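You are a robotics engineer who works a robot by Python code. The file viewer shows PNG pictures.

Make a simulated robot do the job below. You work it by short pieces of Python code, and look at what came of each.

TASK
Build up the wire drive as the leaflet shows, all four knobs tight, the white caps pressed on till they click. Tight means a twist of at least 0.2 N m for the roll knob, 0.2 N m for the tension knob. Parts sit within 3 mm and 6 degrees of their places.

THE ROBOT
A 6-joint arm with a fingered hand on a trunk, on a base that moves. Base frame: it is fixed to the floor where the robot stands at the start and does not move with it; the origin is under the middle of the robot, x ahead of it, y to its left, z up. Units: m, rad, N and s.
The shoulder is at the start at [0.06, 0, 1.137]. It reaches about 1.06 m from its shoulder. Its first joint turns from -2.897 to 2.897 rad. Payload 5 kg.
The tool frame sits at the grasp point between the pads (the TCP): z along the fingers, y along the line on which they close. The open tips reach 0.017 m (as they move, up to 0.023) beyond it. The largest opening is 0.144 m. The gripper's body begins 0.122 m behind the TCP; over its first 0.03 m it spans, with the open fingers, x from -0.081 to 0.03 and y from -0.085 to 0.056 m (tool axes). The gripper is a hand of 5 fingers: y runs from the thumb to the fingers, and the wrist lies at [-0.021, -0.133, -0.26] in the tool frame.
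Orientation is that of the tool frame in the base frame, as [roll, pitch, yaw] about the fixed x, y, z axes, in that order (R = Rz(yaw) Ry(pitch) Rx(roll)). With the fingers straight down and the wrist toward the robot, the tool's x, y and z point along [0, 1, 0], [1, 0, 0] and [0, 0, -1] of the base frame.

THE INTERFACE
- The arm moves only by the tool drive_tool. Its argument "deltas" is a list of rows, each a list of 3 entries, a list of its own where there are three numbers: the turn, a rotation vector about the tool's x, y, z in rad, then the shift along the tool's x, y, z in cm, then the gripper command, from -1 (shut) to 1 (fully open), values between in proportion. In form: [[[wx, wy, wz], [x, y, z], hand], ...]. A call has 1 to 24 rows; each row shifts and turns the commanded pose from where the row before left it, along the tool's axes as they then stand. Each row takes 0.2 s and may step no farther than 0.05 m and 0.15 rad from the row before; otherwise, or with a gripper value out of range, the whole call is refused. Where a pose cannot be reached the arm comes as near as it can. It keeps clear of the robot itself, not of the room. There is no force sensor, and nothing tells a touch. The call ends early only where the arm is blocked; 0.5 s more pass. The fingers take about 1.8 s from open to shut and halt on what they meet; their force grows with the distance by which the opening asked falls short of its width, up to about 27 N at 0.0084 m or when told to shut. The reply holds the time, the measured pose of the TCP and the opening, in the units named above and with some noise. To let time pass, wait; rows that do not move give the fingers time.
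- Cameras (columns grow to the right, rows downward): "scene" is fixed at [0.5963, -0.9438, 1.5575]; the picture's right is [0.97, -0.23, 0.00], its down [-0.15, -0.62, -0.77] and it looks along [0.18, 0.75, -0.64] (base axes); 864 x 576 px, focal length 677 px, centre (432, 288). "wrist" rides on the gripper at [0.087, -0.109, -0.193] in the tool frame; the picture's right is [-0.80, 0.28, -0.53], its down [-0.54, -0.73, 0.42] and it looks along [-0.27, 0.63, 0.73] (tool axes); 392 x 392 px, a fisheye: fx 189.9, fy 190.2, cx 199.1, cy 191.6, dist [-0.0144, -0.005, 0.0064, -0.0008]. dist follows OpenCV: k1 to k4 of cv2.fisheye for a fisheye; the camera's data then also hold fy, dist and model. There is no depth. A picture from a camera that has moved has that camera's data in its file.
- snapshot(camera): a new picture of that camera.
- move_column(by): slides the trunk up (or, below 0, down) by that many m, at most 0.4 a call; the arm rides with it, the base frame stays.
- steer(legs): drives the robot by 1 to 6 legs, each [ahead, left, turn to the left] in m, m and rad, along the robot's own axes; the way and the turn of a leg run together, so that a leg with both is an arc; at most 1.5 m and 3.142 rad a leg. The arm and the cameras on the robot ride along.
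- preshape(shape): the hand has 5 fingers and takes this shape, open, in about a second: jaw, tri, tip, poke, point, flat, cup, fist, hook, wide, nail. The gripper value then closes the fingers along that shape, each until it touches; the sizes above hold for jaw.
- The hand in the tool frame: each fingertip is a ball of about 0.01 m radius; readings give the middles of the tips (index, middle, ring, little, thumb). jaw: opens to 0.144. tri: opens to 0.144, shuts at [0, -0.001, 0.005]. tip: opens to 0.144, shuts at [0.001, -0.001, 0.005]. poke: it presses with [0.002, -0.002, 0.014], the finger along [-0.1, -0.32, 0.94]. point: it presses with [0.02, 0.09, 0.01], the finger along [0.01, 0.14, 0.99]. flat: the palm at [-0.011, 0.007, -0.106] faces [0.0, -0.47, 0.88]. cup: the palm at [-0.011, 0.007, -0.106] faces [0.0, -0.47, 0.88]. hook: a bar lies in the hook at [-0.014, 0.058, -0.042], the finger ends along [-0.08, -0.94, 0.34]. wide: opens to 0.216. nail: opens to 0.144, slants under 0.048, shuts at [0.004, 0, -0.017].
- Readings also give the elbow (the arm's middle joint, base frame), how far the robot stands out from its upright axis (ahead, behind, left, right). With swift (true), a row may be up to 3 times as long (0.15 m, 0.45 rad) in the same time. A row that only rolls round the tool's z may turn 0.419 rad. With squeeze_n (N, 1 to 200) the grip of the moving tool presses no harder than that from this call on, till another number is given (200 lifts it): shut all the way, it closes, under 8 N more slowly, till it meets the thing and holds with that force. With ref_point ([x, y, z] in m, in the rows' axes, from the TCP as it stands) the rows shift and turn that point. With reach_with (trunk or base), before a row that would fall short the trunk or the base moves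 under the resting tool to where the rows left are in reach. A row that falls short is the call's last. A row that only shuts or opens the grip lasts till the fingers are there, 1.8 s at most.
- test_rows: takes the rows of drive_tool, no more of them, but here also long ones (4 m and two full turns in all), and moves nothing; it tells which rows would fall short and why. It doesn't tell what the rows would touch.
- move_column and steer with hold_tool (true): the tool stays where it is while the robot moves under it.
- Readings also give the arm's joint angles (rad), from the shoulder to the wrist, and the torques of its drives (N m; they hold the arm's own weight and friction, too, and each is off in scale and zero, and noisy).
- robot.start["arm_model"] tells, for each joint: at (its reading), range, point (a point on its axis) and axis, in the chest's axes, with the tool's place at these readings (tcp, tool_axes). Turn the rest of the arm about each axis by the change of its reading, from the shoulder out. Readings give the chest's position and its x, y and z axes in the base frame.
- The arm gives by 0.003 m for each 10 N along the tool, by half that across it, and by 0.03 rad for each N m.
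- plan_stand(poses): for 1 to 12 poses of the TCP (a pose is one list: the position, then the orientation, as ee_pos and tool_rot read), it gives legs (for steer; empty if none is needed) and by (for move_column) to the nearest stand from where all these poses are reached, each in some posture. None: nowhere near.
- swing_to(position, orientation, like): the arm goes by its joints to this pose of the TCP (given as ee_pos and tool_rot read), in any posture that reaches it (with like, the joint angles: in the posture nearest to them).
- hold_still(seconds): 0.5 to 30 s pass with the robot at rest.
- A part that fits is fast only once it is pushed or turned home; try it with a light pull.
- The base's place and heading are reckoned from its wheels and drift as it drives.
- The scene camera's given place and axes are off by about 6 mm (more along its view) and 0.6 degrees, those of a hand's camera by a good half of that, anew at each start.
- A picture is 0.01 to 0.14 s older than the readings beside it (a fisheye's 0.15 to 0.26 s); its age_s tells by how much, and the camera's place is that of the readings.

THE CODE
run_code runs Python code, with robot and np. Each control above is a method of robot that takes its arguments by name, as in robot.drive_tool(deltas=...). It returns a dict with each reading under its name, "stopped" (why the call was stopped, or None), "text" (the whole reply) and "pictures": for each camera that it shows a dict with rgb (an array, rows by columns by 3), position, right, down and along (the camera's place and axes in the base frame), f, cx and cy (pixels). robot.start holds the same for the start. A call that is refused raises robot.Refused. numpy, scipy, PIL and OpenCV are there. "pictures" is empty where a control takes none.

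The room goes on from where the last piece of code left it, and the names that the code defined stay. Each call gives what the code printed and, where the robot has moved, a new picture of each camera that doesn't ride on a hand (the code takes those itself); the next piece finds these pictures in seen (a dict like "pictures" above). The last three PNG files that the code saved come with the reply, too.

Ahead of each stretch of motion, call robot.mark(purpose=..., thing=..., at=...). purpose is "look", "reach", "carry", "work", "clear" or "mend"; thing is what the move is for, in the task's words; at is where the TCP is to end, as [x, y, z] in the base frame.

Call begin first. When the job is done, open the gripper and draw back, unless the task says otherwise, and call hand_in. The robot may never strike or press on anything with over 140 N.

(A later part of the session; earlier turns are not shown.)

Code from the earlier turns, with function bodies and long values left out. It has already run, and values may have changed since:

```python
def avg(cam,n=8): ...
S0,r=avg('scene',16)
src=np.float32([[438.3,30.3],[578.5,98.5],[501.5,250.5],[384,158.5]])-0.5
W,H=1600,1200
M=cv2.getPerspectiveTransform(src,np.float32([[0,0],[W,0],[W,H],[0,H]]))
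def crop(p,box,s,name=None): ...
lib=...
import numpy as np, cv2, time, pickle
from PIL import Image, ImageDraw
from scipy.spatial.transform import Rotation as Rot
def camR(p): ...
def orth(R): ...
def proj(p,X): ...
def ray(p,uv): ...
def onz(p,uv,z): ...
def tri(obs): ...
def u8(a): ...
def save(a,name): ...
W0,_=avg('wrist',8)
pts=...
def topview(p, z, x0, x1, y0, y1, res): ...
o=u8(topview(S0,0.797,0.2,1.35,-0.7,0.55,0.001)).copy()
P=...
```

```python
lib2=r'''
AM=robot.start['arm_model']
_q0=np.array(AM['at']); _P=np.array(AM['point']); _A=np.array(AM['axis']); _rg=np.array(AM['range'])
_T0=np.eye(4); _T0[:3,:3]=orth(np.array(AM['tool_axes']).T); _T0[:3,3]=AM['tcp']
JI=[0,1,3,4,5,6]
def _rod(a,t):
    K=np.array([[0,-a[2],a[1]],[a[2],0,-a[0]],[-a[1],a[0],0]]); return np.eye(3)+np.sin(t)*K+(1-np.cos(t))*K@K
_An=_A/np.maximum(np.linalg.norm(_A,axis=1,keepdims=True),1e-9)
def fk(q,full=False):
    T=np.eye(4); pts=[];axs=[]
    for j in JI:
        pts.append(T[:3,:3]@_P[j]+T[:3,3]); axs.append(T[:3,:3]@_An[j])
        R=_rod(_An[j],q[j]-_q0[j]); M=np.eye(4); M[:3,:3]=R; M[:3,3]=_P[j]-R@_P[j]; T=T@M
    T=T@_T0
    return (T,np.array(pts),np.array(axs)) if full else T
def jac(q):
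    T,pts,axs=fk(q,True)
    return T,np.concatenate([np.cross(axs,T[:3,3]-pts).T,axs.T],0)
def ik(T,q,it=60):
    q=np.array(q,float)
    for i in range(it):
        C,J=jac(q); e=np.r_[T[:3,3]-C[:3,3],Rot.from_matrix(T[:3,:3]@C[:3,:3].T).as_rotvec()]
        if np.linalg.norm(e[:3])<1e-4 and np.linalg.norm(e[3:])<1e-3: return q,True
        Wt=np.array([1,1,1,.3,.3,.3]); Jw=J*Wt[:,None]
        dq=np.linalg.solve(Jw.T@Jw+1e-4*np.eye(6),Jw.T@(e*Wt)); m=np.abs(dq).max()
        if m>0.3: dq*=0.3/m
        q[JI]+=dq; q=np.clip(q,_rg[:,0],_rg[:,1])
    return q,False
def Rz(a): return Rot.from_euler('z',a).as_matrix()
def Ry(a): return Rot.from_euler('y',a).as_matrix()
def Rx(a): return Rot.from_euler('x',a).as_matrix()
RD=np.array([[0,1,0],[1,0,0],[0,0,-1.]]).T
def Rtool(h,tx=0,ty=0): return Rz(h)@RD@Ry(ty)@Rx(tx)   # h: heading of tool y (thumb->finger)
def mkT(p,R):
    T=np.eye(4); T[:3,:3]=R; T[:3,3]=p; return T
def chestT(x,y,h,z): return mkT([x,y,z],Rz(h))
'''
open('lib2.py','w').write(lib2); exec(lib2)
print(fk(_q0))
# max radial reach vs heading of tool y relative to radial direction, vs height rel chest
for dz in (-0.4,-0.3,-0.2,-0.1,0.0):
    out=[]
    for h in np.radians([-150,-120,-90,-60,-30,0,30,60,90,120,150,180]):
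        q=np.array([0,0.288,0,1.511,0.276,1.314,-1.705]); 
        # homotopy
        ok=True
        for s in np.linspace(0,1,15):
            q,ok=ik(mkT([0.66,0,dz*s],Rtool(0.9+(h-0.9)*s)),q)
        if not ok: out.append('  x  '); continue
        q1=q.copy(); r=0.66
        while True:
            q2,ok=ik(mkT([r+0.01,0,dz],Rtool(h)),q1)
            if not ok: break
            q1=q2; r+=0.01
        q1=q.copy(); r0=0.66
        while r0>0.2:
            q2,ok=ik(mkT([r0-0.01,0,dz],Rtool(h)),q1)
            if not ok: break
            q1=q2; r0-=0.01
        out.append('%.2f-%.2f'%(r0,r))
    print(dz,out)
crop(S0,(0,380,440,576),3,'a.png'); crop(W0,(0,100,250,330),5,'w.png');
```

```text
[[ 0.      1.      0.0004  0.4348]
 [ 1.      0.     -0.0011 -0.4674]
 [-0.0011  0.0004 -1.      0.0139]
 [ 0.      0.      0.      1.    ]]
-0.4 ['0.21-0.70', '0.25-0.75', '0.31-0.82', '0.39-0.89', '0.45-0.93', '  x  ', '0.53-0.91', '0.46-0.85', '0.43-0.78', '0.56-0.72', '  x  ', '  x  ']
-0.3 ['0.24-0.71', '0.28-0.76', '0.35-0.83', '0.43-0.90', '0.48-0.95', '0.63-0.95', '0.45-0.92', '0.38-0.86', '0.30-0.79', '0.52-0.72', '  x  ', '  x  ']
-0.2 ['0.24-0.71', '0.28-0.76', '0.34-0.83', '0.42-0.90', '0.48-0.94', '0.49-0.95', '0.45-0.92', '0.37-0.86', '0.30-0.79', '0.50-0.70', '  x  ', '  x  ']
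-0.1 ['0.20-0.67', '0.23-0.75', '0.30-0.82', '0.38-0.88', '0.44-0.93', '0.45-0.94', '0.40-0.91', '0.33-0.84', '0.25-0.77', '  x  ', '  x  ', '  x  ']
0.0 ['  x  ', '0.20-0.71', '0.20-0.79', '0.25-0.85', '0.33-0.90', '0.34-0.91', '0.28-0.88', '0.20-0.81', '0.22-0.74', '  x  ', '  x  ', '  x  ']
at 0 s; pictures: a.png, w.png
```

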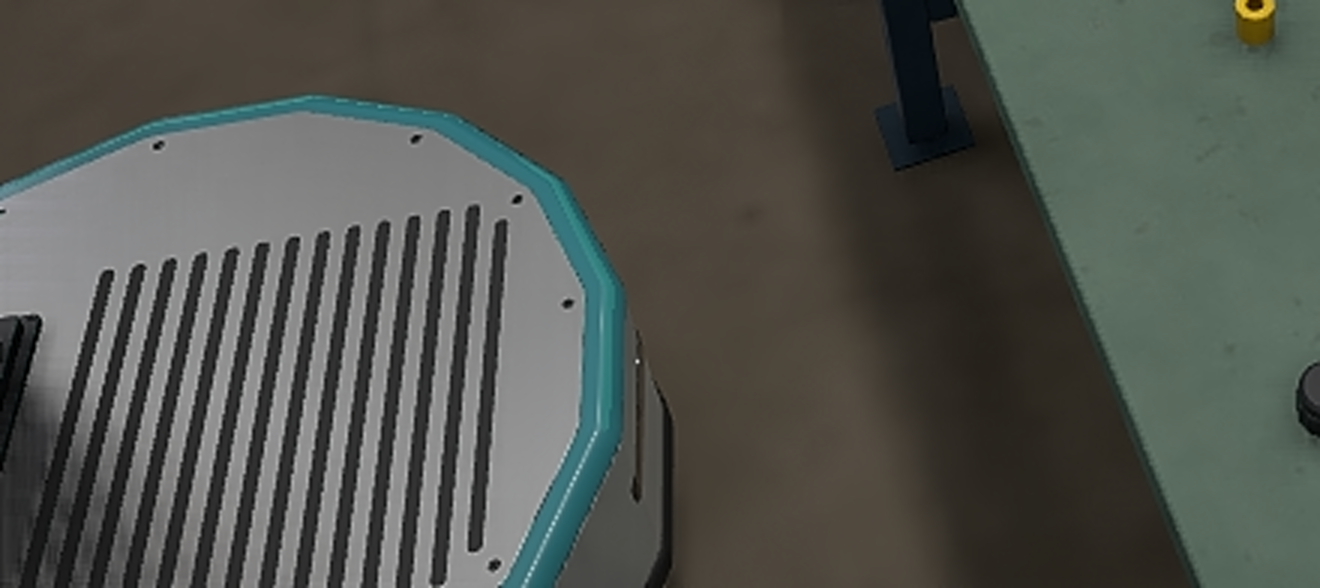

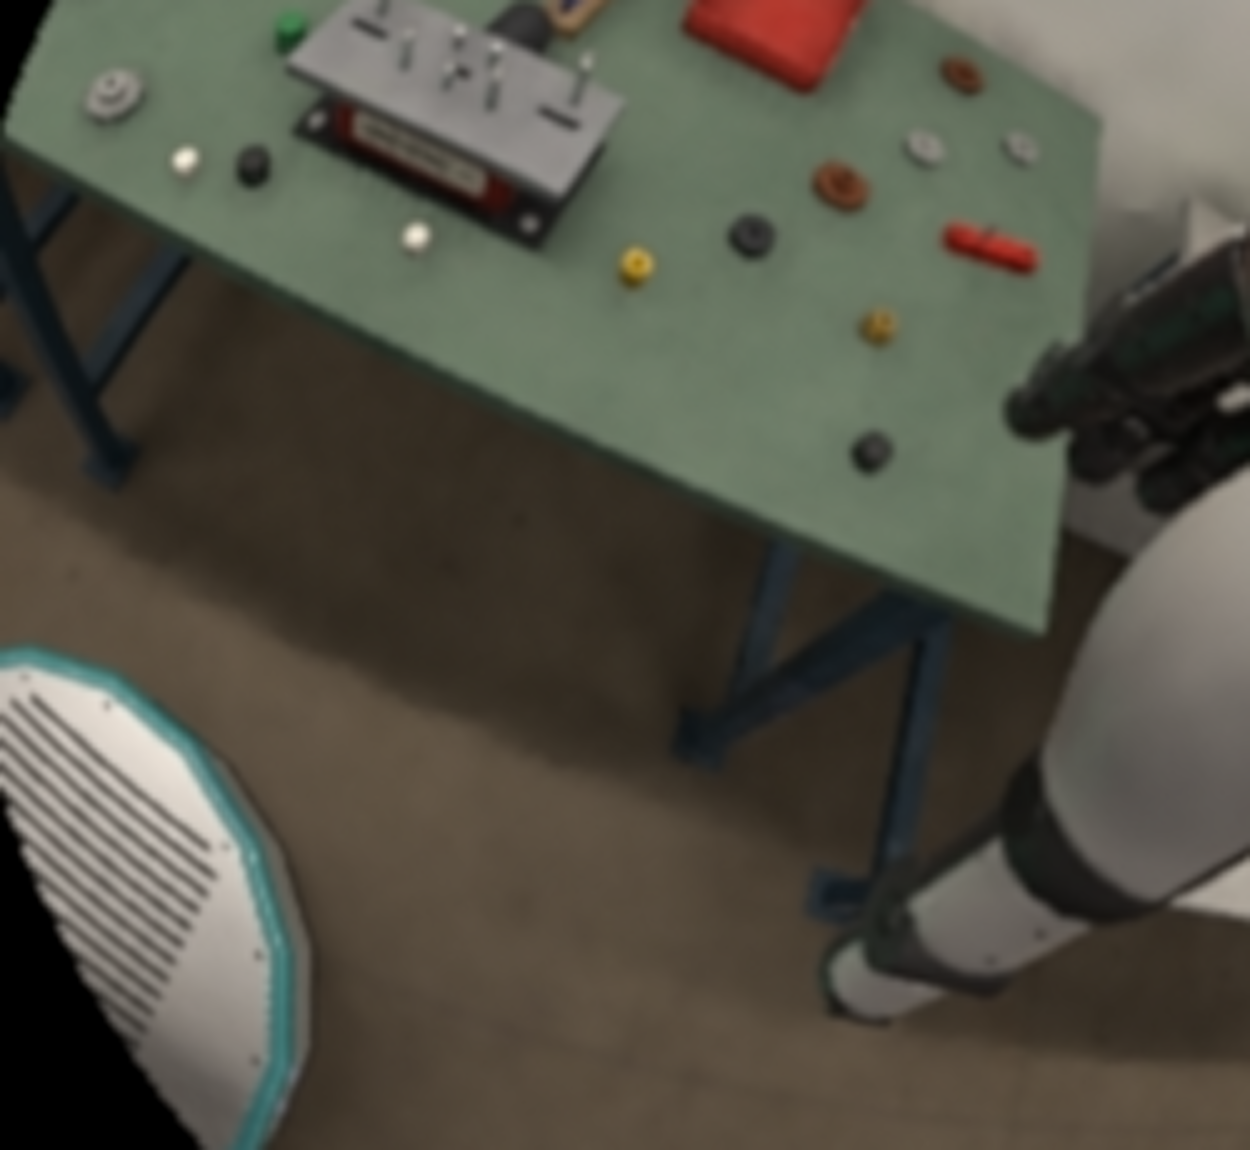

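```python
import os,shutil,sys
print(os.cpu_count(), shutil.which('gcc'), shutil.which('cc'), sys.version, cv2.__version__)
for m in ('numba','torch','jax','skimage','matplotlib','sklearn'):
    try: __import__(m); print(m,'ok')
    except Exception as e: print(m,'no')
t=time.time()
for i in range(6):
    p=robot.snapshot(camera='wrist')['pictures']['wrist']; print(p['position'],p['right'],p['along'],p['age_s'])
print(time.time()-t)
t=time.time(); a=np.random.rand(1000,1000); b=np.sin(a); print(time.time()-t)
for k,uv in {'legL':(309,428),'legL2':(283,369)}.items(): print(k,onz(S0,uv,0.0))
for k,uv in {'legL':(110/5,100+462/5),'legR':(700/5,100+745/5),'legR2':(835/5,100+895/5)}.items(): print(k,onz(W0,uv,0.0))
for k,uv in {'cornerR':(1045/5,100+625/5),'edge':(500/5,100+392/5),'cornerRB':(1102/5,100+120/5)}.items(): print(k,onz(W0,uv,0.797))
print(tri([(S0,(610/3,380+360/3)),(W0,(283/5,100+1000/5))]))
```

```text
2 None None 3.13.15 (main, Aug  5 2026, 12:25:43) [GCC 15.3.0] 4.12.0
numba no
torch no
jax no
skimage no
matplotlib no
sklearn no
[ 0.3246 -0.3818  1.3412] [ 0.2852 -0.7969  0.5325] [ 0.6269 -0.2652 -0.7326] 0.215
[ 0.3246 -0.3818  1.3412] [ 0.2852 -0.7969  0.5325] [ 0.6269 -0.2652 -0.7326] 0.215
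[ 0.3246 -0.3818  1.3412] [ 0.2852 -0.7969  0.5325] [ 0.6269 -0.2652 -0.7326] 0.215
[ 0.3246 -0.3818  1.3412] [ 0.2852 -0.7969  0.5325] [ 0.6269 -0.2652 -0.7326] 0.215
[ 0.3246 -0.3818  1.3412] [ 0.2852 -0.7969  0.5325] [ 0.6269 -0.2652 -0.7326] 0.215
[ 0.3246 -0.3818  1.3412] [ 0.2852 -0.7969  0.5325] [ 0.6269 -0.2652 -0.7326] 0.215
2.1424620151519775
0.07276034355163574
legL [0.5374 0.3517 0.    ]
legL2 [0.4794 0.6052 0.    ]
legL [0.5324 0.3777 0.    ]
legR [ 0.7055 -0.6059  0.    ]
legR2 [ 0.5944 -0.8836  0.    ]
cornerR [ 0.6827 -0.6635  0.797 ]
edge [ 0.6039 -0.2533  0.797 ]
cornerRB [ 1.3159 -0.5482  0.797 ]
(array([ 0.3023, -0.3129,  0.6897]), [array([-70.85,  10.28]), array([ 11.07, -26.16])])
at 0 s; pictures: none, as the robot has not moved
```

```python
TG={'pinion':(0.822,-0.446,.815),'bknobR':(0.719,-0.486,.81),'yelR':(0.735,-0.274,.81),'brollR':(0.8285,-0.327,.81),'rollA':(1.045,-0.399,.81),'rollB':(1.144,-0.48,.81),'rollBup':(1.12,-0.46,.88),
'capR':(0.6535,-0.138,.81),'capL':(0.592,0.046,.81),'bknobL':(0.623,0,.81),'gearA':(0.595,0.148,.815),'gearB':(0.671,0.309,.815),'yelL':(0.757,0.228,.81),'gknobR':(1.14,-0.07,.815),'gknobL':(0.72,0.07,.815),
'leverL':(0.57,0.393,.81),'leverR':(0.975,-0.50,.81),'brollL':(0.691,0.394,.81),'blue':(0.928,-0.063,.83),'wide':(1.045,-0.044,.83),'studR':(0.776,-0.171,.91),'studL':(0.747,-0.004,.91),'shaftR':(0.732,-0.125,.89),'shaftL':(0.72,-0.06,.89),'abv':(0.73,-0.1,.97)}
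def hrange(Tc,p,step=10):
    pc=np.linalg.inv(Tc)@np.r_[p,1]; hb=np.arctan2(Tc[1,0],Tc[0,0])
    az=np.arctan2(pc[1],pc[0]-0.06); out=[]
    for sgn in (1,-1):
        q=np.array([-az,0.288,0,1.511,0.276,1.314,-1.705])
        for s in np.linspace(0,1,5):
            q,ok=ik(mkT([0.06+0.62*np.cos(az),0.62*np.sin(az),pc[2]*s],Rtool(az+0.9*(1-s))),q,15)
        qq=q.copy()
        for k in range(0 if sgn>0 else 1,17):
            h=az+sgn*np.radians(k*step)
            qq,_=ik(mkT([0.06+0.6*np.cos(az),0.6*np.sin(az),pc[2]],Rtool(h)),qq,10)
            q2,ok=ik(mkT(pc[:3],Rtool(h)),qq,20)
            if ok: out.append(int(round(np.degrees(h+hb))))
    out=sorted(out); segs=[]
    for h in out:
        if segs and h-segs[-1][1]<=step+1: segs[-1][1]=h
        else: segs.append([h,h])
    return segs
t=time.time()
res={}
cands=[(0.25,-0.22,0,0.96),(0.25,-0.27,0,0.96)]
for k,p in TG.items():
    print(k.ljust(8),' | '.join(str(hrange(chestT(*c),p)).ljust(34) for c in cands))
print(time.time()-t)
```

```text
pinion   [[-184, 96]]                       | [[-179, 101]]                     
bknobR   [[-193, 87]]                       | [[-188, 92]]                      
yelR     [[-167, 103]]                      | [[-161, 109]]                     
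brollR   [[-172, 108]]                      | [[-166, 114]]                     
rollA    [[-104, 56]]                       | [[-100, 70]]                      
rollB    [[-47, 3]]                         | [[-54, 6]]                        
rollBup  [[-57, 13]]                        | [[-63, 17]]                       
capR     [[-147, -47], [53, 123]]           | [[-139, -29], [51, 131]]          
capL     [[-117, 3], [63, 153]]             | [[-112, 158]]                     
bknobL   [[-125, -15], [65, 145]]           | [[-119, 151]]                     
gearA    [[-108, 172]]                      | [[-104, 176]]                     
gearB    [[-84, 166]]                       | [[-62, 168]]                      
yelL     [[-105, 155]]                      | [[-82, 158]]                      
gknobR   [[-40, 40]]                        | [[-36, 44]]                       
gknobL   [[-125, 155]]                      | [[-120, 160]]                     
leverL   [[-63, 177]]                       | [[-41, 159]]                      
leverR   [[-133, 67]]                       | [[-129, 81]]                      
brollL   [[-52, 148]]                       | [[-30, 130]]                      
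blue     [[-126, 124]]                      | [[-121, 129]]                     
wide     [[-77, 83]]                        | [[-63, 87]]                       
studR    [[-134, 116]]                      | [[-128, 122]]                     
studL    [[-114, 136]]                      | [[-109, 141]]                     
shaftR   [[-137, 123]]                      | [[-131, 129]]                     
shaftL   [[-129, 131]]                      | [[-123, 137]]                     
abv      [[-114, 126]]                      | [[-108, 132]]                     
9.781392812728882
at 0 s; pictures: none, as the robot has not moved
```

```python
LOG=[]
def shot(n=4,tag=''):
    S,_=avg('scene',n); W,_=avg('wrist',n)
    for p in (S,W): p.pop('ims')
    d=dict(S=S,W=W,tag=tag,rd={k:v for k,v in LAST.items() if k not in('pictures','text')})
    LOG.append(d); pickle.dump(d,open('shot%03d.pkl'%(len(LOG)-1),'wb')); return d
LAST=robot.start
LOG.append(dict(S=S0,W=W0,tag='start',rd={k:v for k,v in LAST.items() if k not in('pictures','text')}))
robot.mark(purpose='reach',thing='pinion',at=[0.822,-0.446,0.815])
LAST=robot.preshape(shape='tip'); print(LAST['text'])
d=shot(tag='tip open')
print(d['W']['position'],d['W']['right'],d['W']['along'])
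save(np.hstack([crop(d['S'],(0,130,300,391),3),cv2.resize(d['W']['rgb'],(783,783),interpolation=cv2.INTER_CUBIC)]),'a.png')
```

```text
time_s: 0.9
ee_pos: [0.4357, -0.4702, 1.1486]
tool_rot: [-3.141, 0.0, 1.569]
width: 0.14
shape: tip
fingertips: [[0.0015, 0.0765, 0.0052], [-0.0133, -0.0051, -0.0594], [-0.0367, -0.0105, -0.0746], [-0.0519, -0.013, -0.0795], [-0.0001, -0.0827, 0.0035]]
joint angles: [1.112, 0.286, 0.0, 1.513, 0.276, 1.314, -1.703]
joint torques: [-2.19, -26.28, -0.24, -13.93, 1.96, 0.53, 0.22]
elbow: [0.1212, -0.1213, 1.4655]
trunk travel left (down, up): [-0.546, 0.044]
robot x, y, heading: [-0.0007, 0.0004, -0.004]
stands out: [0.525, 0.319, 0.319, 0.558]
chest position: [-0.0002, -0.0014, 1.1362]
chest axes: [[1.0, 0.0, -0.0004], [0.0, 1.0, 0.0009], [0.0004, -0.0009, 1.0]]
[ 0.3243 -0.3816  1.3416] [ 0.2844 -0.7971  0.5327] [ 0.6264 -0.2661 -0.7327]
at 1 s; pictures: scene, a.png
```

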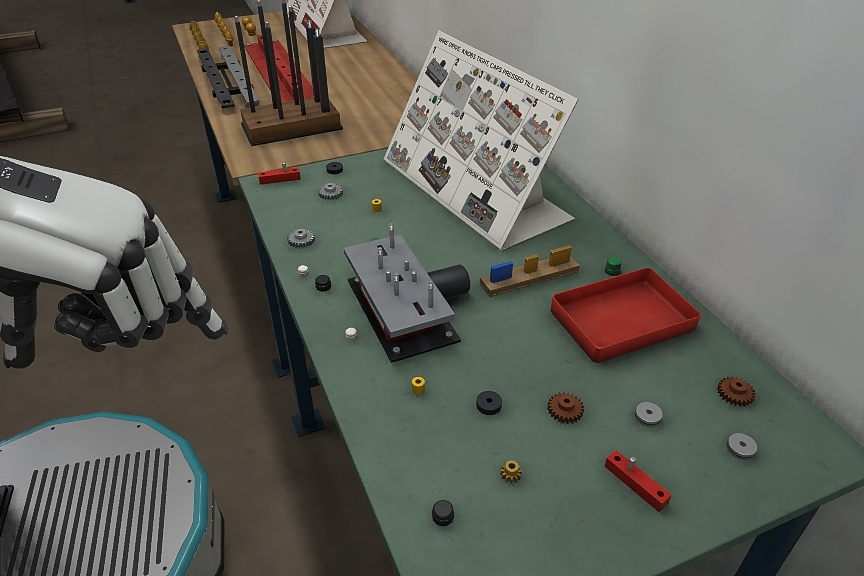

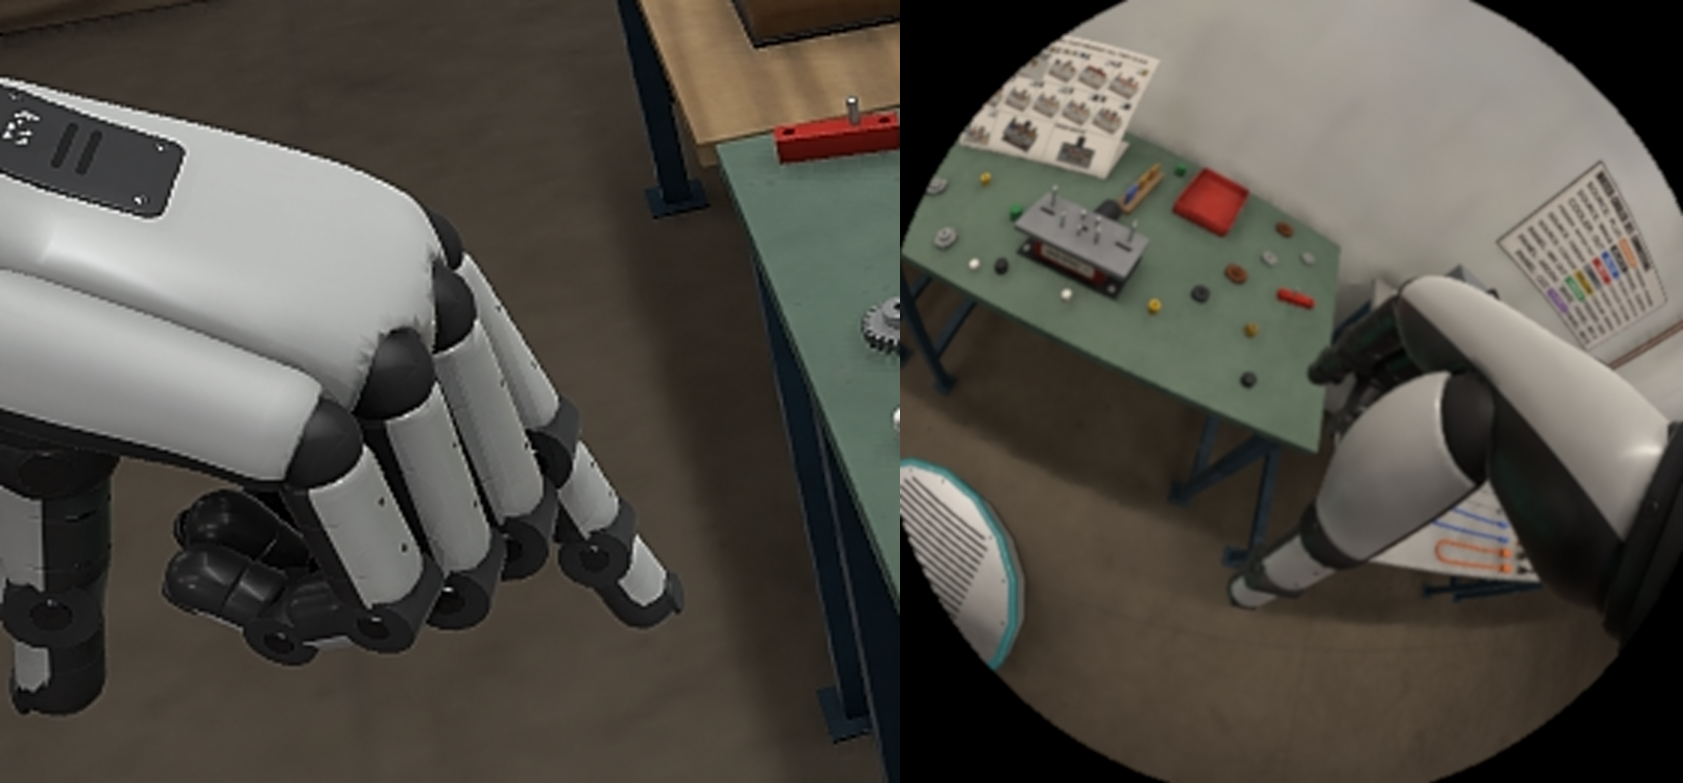

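```python
LAST=robot.steer(legs=[[0.245,-0.26,0.0]]); print(LAST['text'])
d=shot(tag='after steer')
LAST=robot.move_column(by=-0.16); print(LAST['text'])
d=shot(tag='after column')
save(cv2.resize(d['W']['rgb'],(980,980),interpolation=cv2.INTER_CUBIC),'a.png')
```

```text
time_s: 3.3
ee_pos: [0.6723, -0.7357, 1.1502]
tool_rot: [-3.139, -0.003, 1.563]
width: 0.14
shape: tip
fingertips: [[0.0, 0.0766, 0.0064], [-0.0129, -0.0048, -0.0656], [-0.0347, -0.01, -0.078], [-0.0503, -0.0122, -0.0872], [-0.0001, -0.0827, 0.0035]]
joint angles: [1.112, 0.286, 0.0, 1.513, 0.274, 1.316, -1.703]
joint torques: [-1.9, -25.5, -0.22, -14.02, 1.92, 0.37, 0.23]
elbow: [0.3594, -0.3887, 1.4681]
trunk travel left (down, up): [-0.546, 0.044]
robot x, y, heading: [0.2388, -0.2647, -0.01]
stands out: [0.524, 0.319, 0.319, 0.557]
chest position: [0.2411, -0.2644, 1.136]
chest axes: [[1.0, -0.0081, -0.0001], [0.0081, 1.0, 0.0006], [0.0001, -0.0006, 1.0]]
time_s: 5.8
ee_pos: [0.6731, -0.737, 0.9891]
tool_rot: [-3.14, -0.003, 1.563]
width: 0.14
shape: tip
fingertips: [[0.0, 0.0766, 0.0064], [-0.0129, -0.0048, -0.0656], [-0.0347, -0.01, -0.078], [-0.0503, -0.0122, -0.0872], [-0.0001, -0.0827, 0.0035]]
joint angles: [1.112, 0.286, 0.0, 1.515, 0.278, 1.312, -1.705]
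joint torques: [-1.8, -27.13, -0.18, -13.56, 1.96, 0.4, 0.22]
elbow: [0.3583, -0.3879, 1.3044]
trunk travel left (down, up): [-0.386, 0.204]
robot x, y, heading: [0.2389, -0.2648, -0.01]
stands out: [0.525, 0.319, 0.319, 0.558]
chest position: [0.2402, -0.2638, 0.9772]
chest axes: [[1.0, -0.0082, -0.0004], [0.0082, 1.0, 0.0009], [0.0004, -0.001, 1.0]]
at 6 s; pictures: scene, a.png
```

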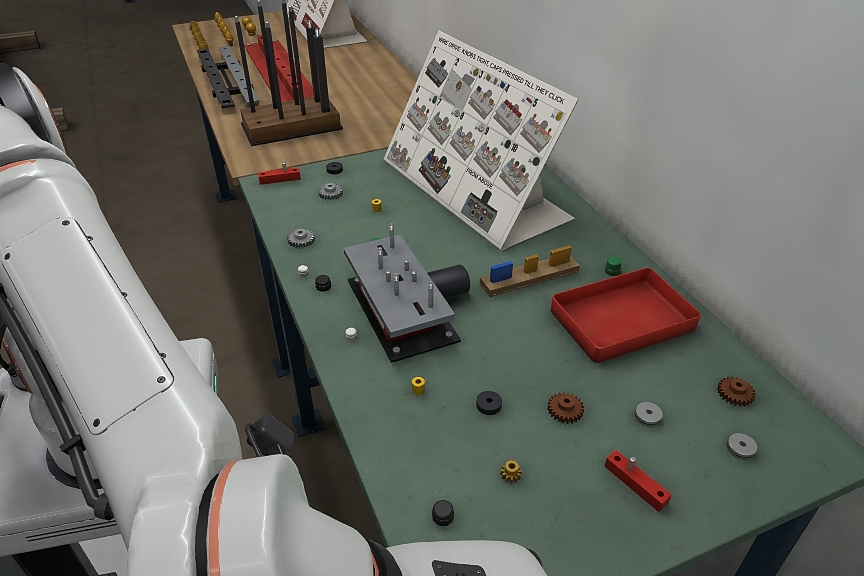

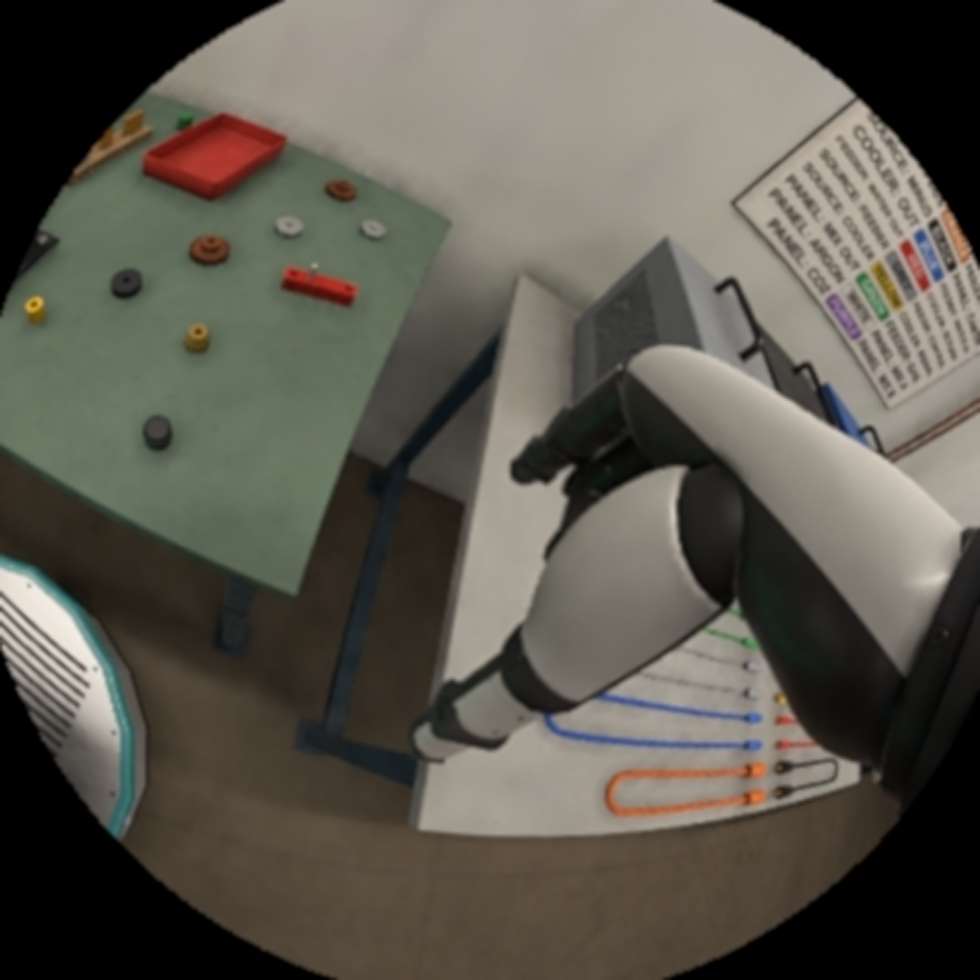

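```python
lib3=r'''
def eeT(r): return mkT(r['ee_pos'],Rot.from_euler('xyz',r['tool_rot']).as_matrix())
def g_of(w): return float(np.clip(2*w/0.144-1,-1,1))
def par_of(T,href=0):
    R=T[:3,:3]; M=R  # R=Rz(h) RD Ry(ty) Rx(tx)
    a=Rot.from_matrix(RD.T@R).as_euler('ZYX')  # RD.T Rz(h) RD = Rz(-h)
    h=-a[0]; h=href+(h-href+np.pi)%(2*np.pi)-np.pi
    return np.r_[T[:3,3],h,a[2],a[1]]
def T_of(v): return mkT(v[:3],Rtool(v[3],v[4],v[5]))
def V(p,hdeg,tx=0,ty=0): return np.r_[p,np.radians([hdeg,tx,ty])]
def plan(vias,v=0.045,wmax=0.13,acc=0.02,blend=0.03,vend=None,start=None):
    P=[ST['v'].copy() if start is None else start]+[np.array(x,float) for x in vias]
    sc=np.array([1,1,1,v/wmax,v/wmax,v/wmax])
    def dist(a,b):
        d=(b-a)*sc; return max(np.linalg.norm(d[...,:3]),np.linalg.norm(d[...,3:]))
    pts=[P[0]]
    for i in range(1,len(P)-1):
        a,b,c=P[i-1],P[i],P[i+1]; la,lc=dist(a,b),dist(b,c)
        bl=blend[i-1] if isinstance(blend,(list,tuple)) else blend
        ra=min(bl,la*(0.5 if i>1 else 0.9)); rc=min(bl,lc*(0.5 if i<len(P)-2 else 0.9))
        s=b+(a-b)*ra/max(la,1e-9); e=b+(c-b)*rc/max(lc,1e-9)
        for t in np.linspace(0,1,12): pts.append((1-t)**2*s+2*t*(1-t)*b+t*t*e)
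    pts.append(P[-1]); pts=np.array(pts)
    L=np.r_[0,np.cumsum([dist(pts[i],pts[i+1]) for i in range(len(pts)-1)])]
    tot=L[-1]
    if tot<1e-7: return [P[-1]]
    n=1
    while True:
        k=np.arange(n); sp=np.minimum(v,np.minimum(acc*(k+0.75),(vend or acc*0.6)+acc*(n-1-k)))
        if sp.sum()>=tot: break
        n+=1
    s=np.cumsum(sp)*tot/sp.sum()
    return [np.array([np.interp(x,L,pts[:,j]) for j in range(6)]) for x in s]
def rows_of(path,grips,start=None):
    T=T_of(ST['v'] if start is None else start); rows=[]
    for x,g in zip(path,grips):
        N=T_of(x); D=np.linalg.inv(T)@N
        rows.append([Rot.from_matrix(D[:3,:3]).as_rotvec().tolist(),(D[:3,3]*100).tolist(),float(g)]); T=N
    return rows
def brief(r):
    m=par_of(eeT(r),ST['v'][3]); e=m-ST['v']
    ft=np.array(r['fingertips'])
    return 't=%.1f pos=%s h=%.1f tilt=(%.2f,%.2f) err_mm=%s err_h=%.2f w=%.4f idx=%s th=%s stop=%s'%(r['time_s'],np.round(m[:3],4),np.degrees(m[3]),np.degrees(m[4]),np.degrees(m[5]),np.round(e[:3]*1000,1),np.degrees(e[3]),r['width'],ft[0],ft[4],r['stopped'])
def run(path,w=None,grips=None,g_from=0,quiet=False,**kw):
    global LAST
    if grips is None:
        g=ST['g'] if w is None else (-1.0 if w<=0 else g_of(w))
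        grips=[ST['g'] if i<g_from else g for i in range(len(path))]
    for i in range(0,len(path),24):
        pp=path[i:i+24]; gg=grips[i:i+24]
        LAST=robot.drive_tool(deltas=rows_of(pp,gg),**kw)
        ST['v']=np.array(pp[-1]); ST['g']=gg[-1]
        HIST.append(dict(v=ST['v'].copy(),g=ST['g'],rd={k:v for k,v in LAST.items() if k not in('pictures',)}))
        if not quiet: print(brief(LAST))
        if LAST['stopped']:
            print(LAST['text']); raise RuntimeError('stopped')
    return LAST
def check(path):
    out=[]; idx=np.unique(np.linspace(0,len(path)-1,min(24,len(path))).round().astype(int))
    pp=[path[i] for i in idx]
    return robot.test_rows(deltas=rows_of(pp,[ST['g']]*len(pp)))['text']
'''
open('lib3.py','w').write(lib3); exec(lib3)
ST=dict(v=par_of(eeT(LAST)),g=1.0); HIST=[]
print(ST)
path=plan([V([0.80,-0.47,0.93],0),V([0.822,-0.446,0.88],10)])
print(len(path)); print(check(path))
```

```text
{'v': array([ 0.6731, -0.737 ,  0.9891, -0.0078,  0.0016,  0.003 ]), 'g': 1.0}
10
every row is in reach
fingertips at the last pose, as now bent (base frame): [[0.895, -0.432, 0.875], [0.818, -0.458, 0.947], [0.817, -0.481, 0.959], [0.818, -0.497, 0.968], [0.739, -0.459, 0.878]]
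at 6 s; pictures: scene
```

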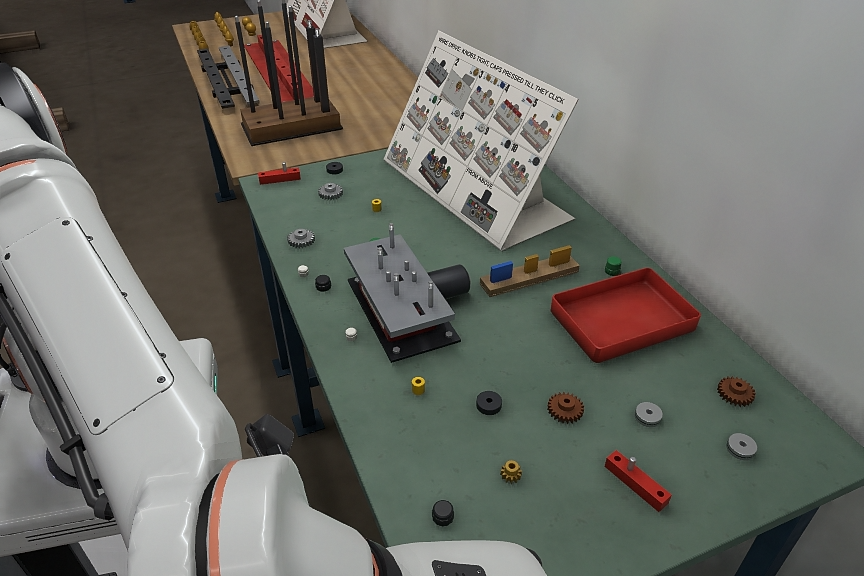

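```python
import re,ast
def probe_cmd(n=14,seed=0):
    rs=np.random.RandomState(seed); ft=np.array(LAST['fingertips']); A=[];B=[]
    for i in range(n):
        t=rs.uniform(-1,1,3)*np.array([0.5,0.5,0.5]); 
        r=robot.test_rows(deltas=[[[0,0,0],(t*100).tolist(),ST['g']]])
        m=re.search(r'base frame\): (\[\[.*\]\])',r['text'])
        if not m: print(r['text']); continue
        B+=ast.literal_eval(m.group(1)); A+=list(ft+t)
    A=np.array(A);B=np.array(B)
    R,_=Rot.align_vectors(B-B.mean(0),A-A.mean(0)); R=R.as_matrix(); p=B.mean(0)-R@A.mean(0)
    return mkT(p,R),np.abs(A@R.T+p-B).max()
T,e=probe_cmd(); print(par_of(T),e, ST['v'])
```

```text
[ 0.6714 -0.7359  0.9906 -0.008   0.0012  0.0014] 0.000987757183285587 [ 0.6731 -0.737   0.9891 -0.0078  0.0016  0.003 ]
at 6 s; pictures: scene
```

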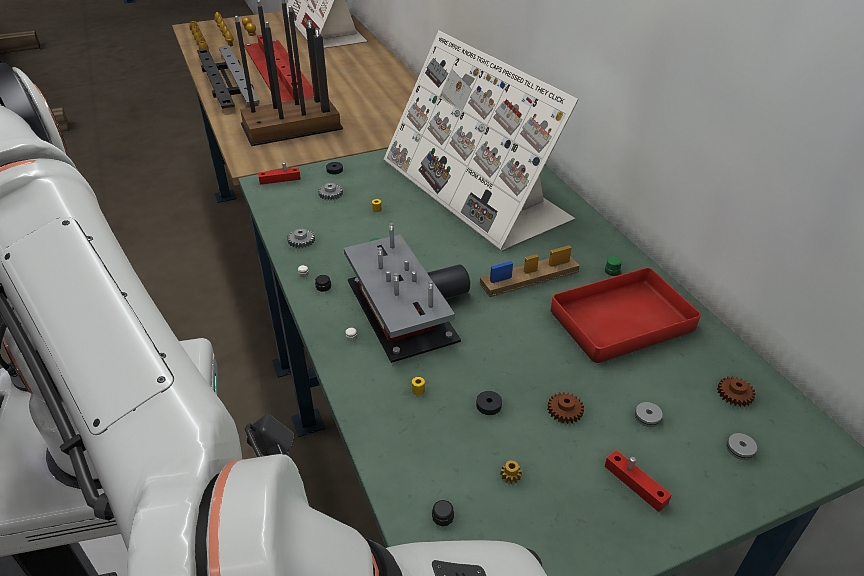

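```python
ST['v']=par_of(T)
robot.mark(purpose='reach',thing='pinion',at=[0.822,-0.446,0.812])
run(plan([V([0.80,-0.47,0.93],0),V([0.822,-0.446,0.88],10)],blend=0.06),w=0.05)
d=shot(tag='over pinion'); print(LAST['text'])
save(cv2.resize(d['W']['rgb'],(1176,1176),interpolation=cv2.INTER_CUBIC),'a.png')
```

```text
t=8.6 pos=[ 0.821  -0.4458  0.881 ] h=10.0 tilt=(0.09,0.06) err_mm=[-1.   0.2  1. ] err_h=0.04 w=0.0487 idx=[-0.0001  0.0346  0.0066] th=[ 0.0005 -0.0359  0.0051] stop=None
time_s: 8.6
ee_pos: [0.821, -0.4458, 0.881]
tool_rot: [-3.14, -0.001, 1.746]
width: 0.0487
shape: tip
fingertips: [[-0.0001, 0.0346, 0.0066], [-0.0123, -0.0045, -0.0667], [-0.0359, -0.0093, -0.078], [-0.052, -0.0117, -0.0884], [0.0005, -0.0359, 0.0051]]
joint angles: [0.51, 0.129, 0.0, 1.993, 0.531, 0.721, -1.388]
joint torques: [-1.9, -22.28, -0.24, -13.18, 1.2, -0.05, 0.22]
elbow: [0.3723, -0.3057, 1.3259]
joints allow a turn about the tool's z of: [0.175, -1.571]
trunk travel left (down, up): [-0.386, 0.204]
robot x, y, heading: [0.2389, -0.2648, -0.01]
stands out: [0.652, 0.319, 0.319, 0.319]
chest position: [0.2412, -0.2643, 0.9796]
chest axes: [[1.0, -0.0081, -0.0008], [0.0081, 1.0, 0.0002], [0.0008, -0.0002, 1.0]]
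at 9 s; pictures: scene, a.png
```

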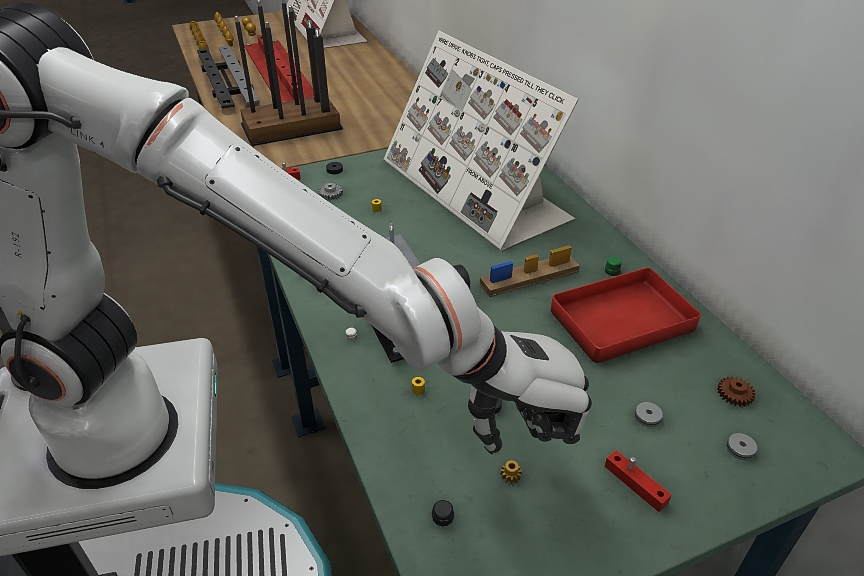

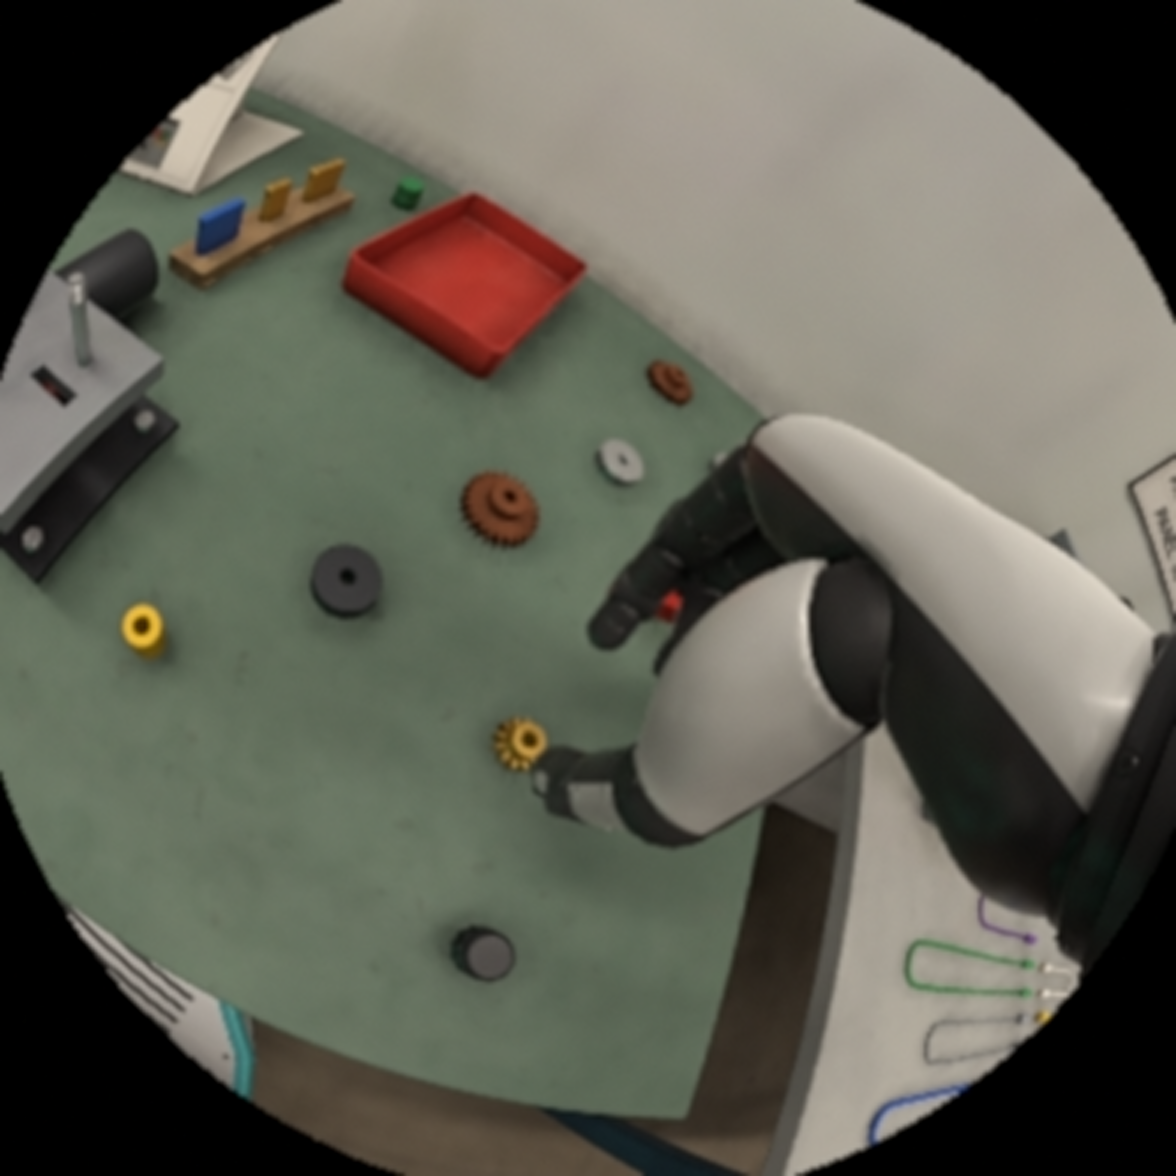

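```python
def chest(r=None):
    r=r or LAST; return mkT(r['chest position'],orth(np.array(r['chest axes']).T))
def jpath(path,q=None,Tc=None):
    q=np.array(LAST['joint angles']) if q is None else q; Tc=chest() if Tc is None else Tc; out=[]
    for x in path:
        q,ok=ik(np.linalg.inv(Tc)@T_of(x),q); out.append(np.r_[q,ok])
    return np.array(out)
p0=ST['v'][:3]
path=[V(p0,h) for h in np.arange(10,-131,-10)]
print(np.round(jpath(path),2))
print(check(path))
path=[V(p0+(np.array([0.776,-0.171,0.93])-p0)*s,10) for s in np.linspace(0.1,1,6)]
for hs in (np.arange(0,-131,-10),np.arange(20,141,10)):
    pp=path+[V([0.776,-0.171,0.93],h) for h in hs]
    print(np.round(jpath(pp),2)[5::2]); print(check(pp))
```

```text
[[ 0.51  0.13  0.    2.    0.55  0.72 -1.41  1.  ]
 [ 0.48  0.09  0.    2.05  0.48  0.58 -1.11  1.  ]
 [ 0.43  0.06  0.    2.08  0.3   0.46 -0.71  1.  ]
 [ 0.38  0.04  0.    2.11 -0.04  0.4  -0.19  1.  ]
 [ 0.32  0.04  0.    2.11 -0.43  0.43  0.35  1.  ]
 [ 0.26  0.05  0.    2.1  -0.73  0.54  0.75  1.  ]
 [ 0.21  0.07  0.    2.07 -0.9   0.68  1.01  1.  ]
 [ 0.17  0.1   0.    2.03 -1.    0.83  1.18  1.  ]
 [ 0.13  0.15  0.    1.98 -1.05  0.99  1.31  1.  ]
 [ 0.11  0.2   0.    1.91 -1.08  1.15  1.4   1.  ]
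 [ 0.09  0.26  0.    1.84 -1.1   1.3   1.47  1.  ]
 [ 0.08  0.32  0.    1.76 -1.11  1.45  1.53  1.  ]
 [ 0.08  0.38  0.    1.67 -1.11  1.6   1.59  1.  ]
 [ 0.09  0.44  0.    1.58 -1.12  1.74  1.63  1.  ]
 [ 0.1   0.5   0.    1.49 -1.13  1.88  1.68  1.  ]]
every row is in reach
fingertips at the last pose, as now bent (base frame): [[0.8, -0.473, 0.874], [0.816, -0.434, 0.947], [0.801, -0.415, 0.958], [0.79, -0.403, 0.968], [0.845, -0.418, 0.875]]
[[-0.15 -0.21  0.    2.23 -0.09  0.55 -0.21  1.  ]
 [-0.28 -0.2   0.    2.23 -0.67  0.67  0.62  1.  ]
 [-0.39 -0.14  0.    2.16 -0.96  0.95  1.07  1.  ]
 [-0.46 -0.03  0.    2.05 -1.08  1.26  1.32  1.  ]
 [-0.48  0.09  0.    1.91 -1.12  1.55  1.48  1.  ]
 [-0.47  0.22  0.    1.76 -1.14  1.81  1.6   1.  ]
 [-0.43  0.33  0.    1.61 -1.14  2.06  1.71  1.  ]
 [-0.37  0.43  0.    1.47 -1.14  2.28  1.82  1.  ]]
every row is in reach
fingertips at the last pose, as now bent (base frame): [[0.753, -0.198, 0.924], [0.77, -0.159, 0.997], [0.755, -0.14, 1.008], [0.744, -0.128, 1.018], [0.799, -0.143, 0.925]]
[[-0.15 -0.21  0.    2.23 -0.09  0.55 -0.21  1.  ]
 [-0.03 -0.15  0.    2.18  0.36  0.7  -1.05  1.  ]
 [ 0.05 -0.05  0.    2.08  0.45  0.97 -1.6   1.  ]
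 [ 0.08  0.07  0.    1.94  0.38  1.26 -2.    1.  ]
 [ 0.07  0.19  0.    1.79  0.22  1.54 -2.34  1.  ]
 [ 0.04  0.31  0.    1.64  0.03  1.8  -2.67  1.  ]
 [-0.02  0.41  0.    1.5  -0.21  2.06 -3.    0.  ]]
would fall short: row 19 (row 19: joint 6 at its end (1 is at the shoulder); short by 0.001 m and 0.175 rad; another posture of the arm reaches the last pose; with reach_with the robot looks for a place from which the rows are in reach)
fingertips at the last pose, as now bent (base frame): [[0.749, -0.148, 0.924], [0.787, -0.165, 0.997], [0.807, -0.15, 1.008], [0.818, -0.139, 1.018], [0.803, -0.194, 0.925]]
at 9 s; pictures: scene
```

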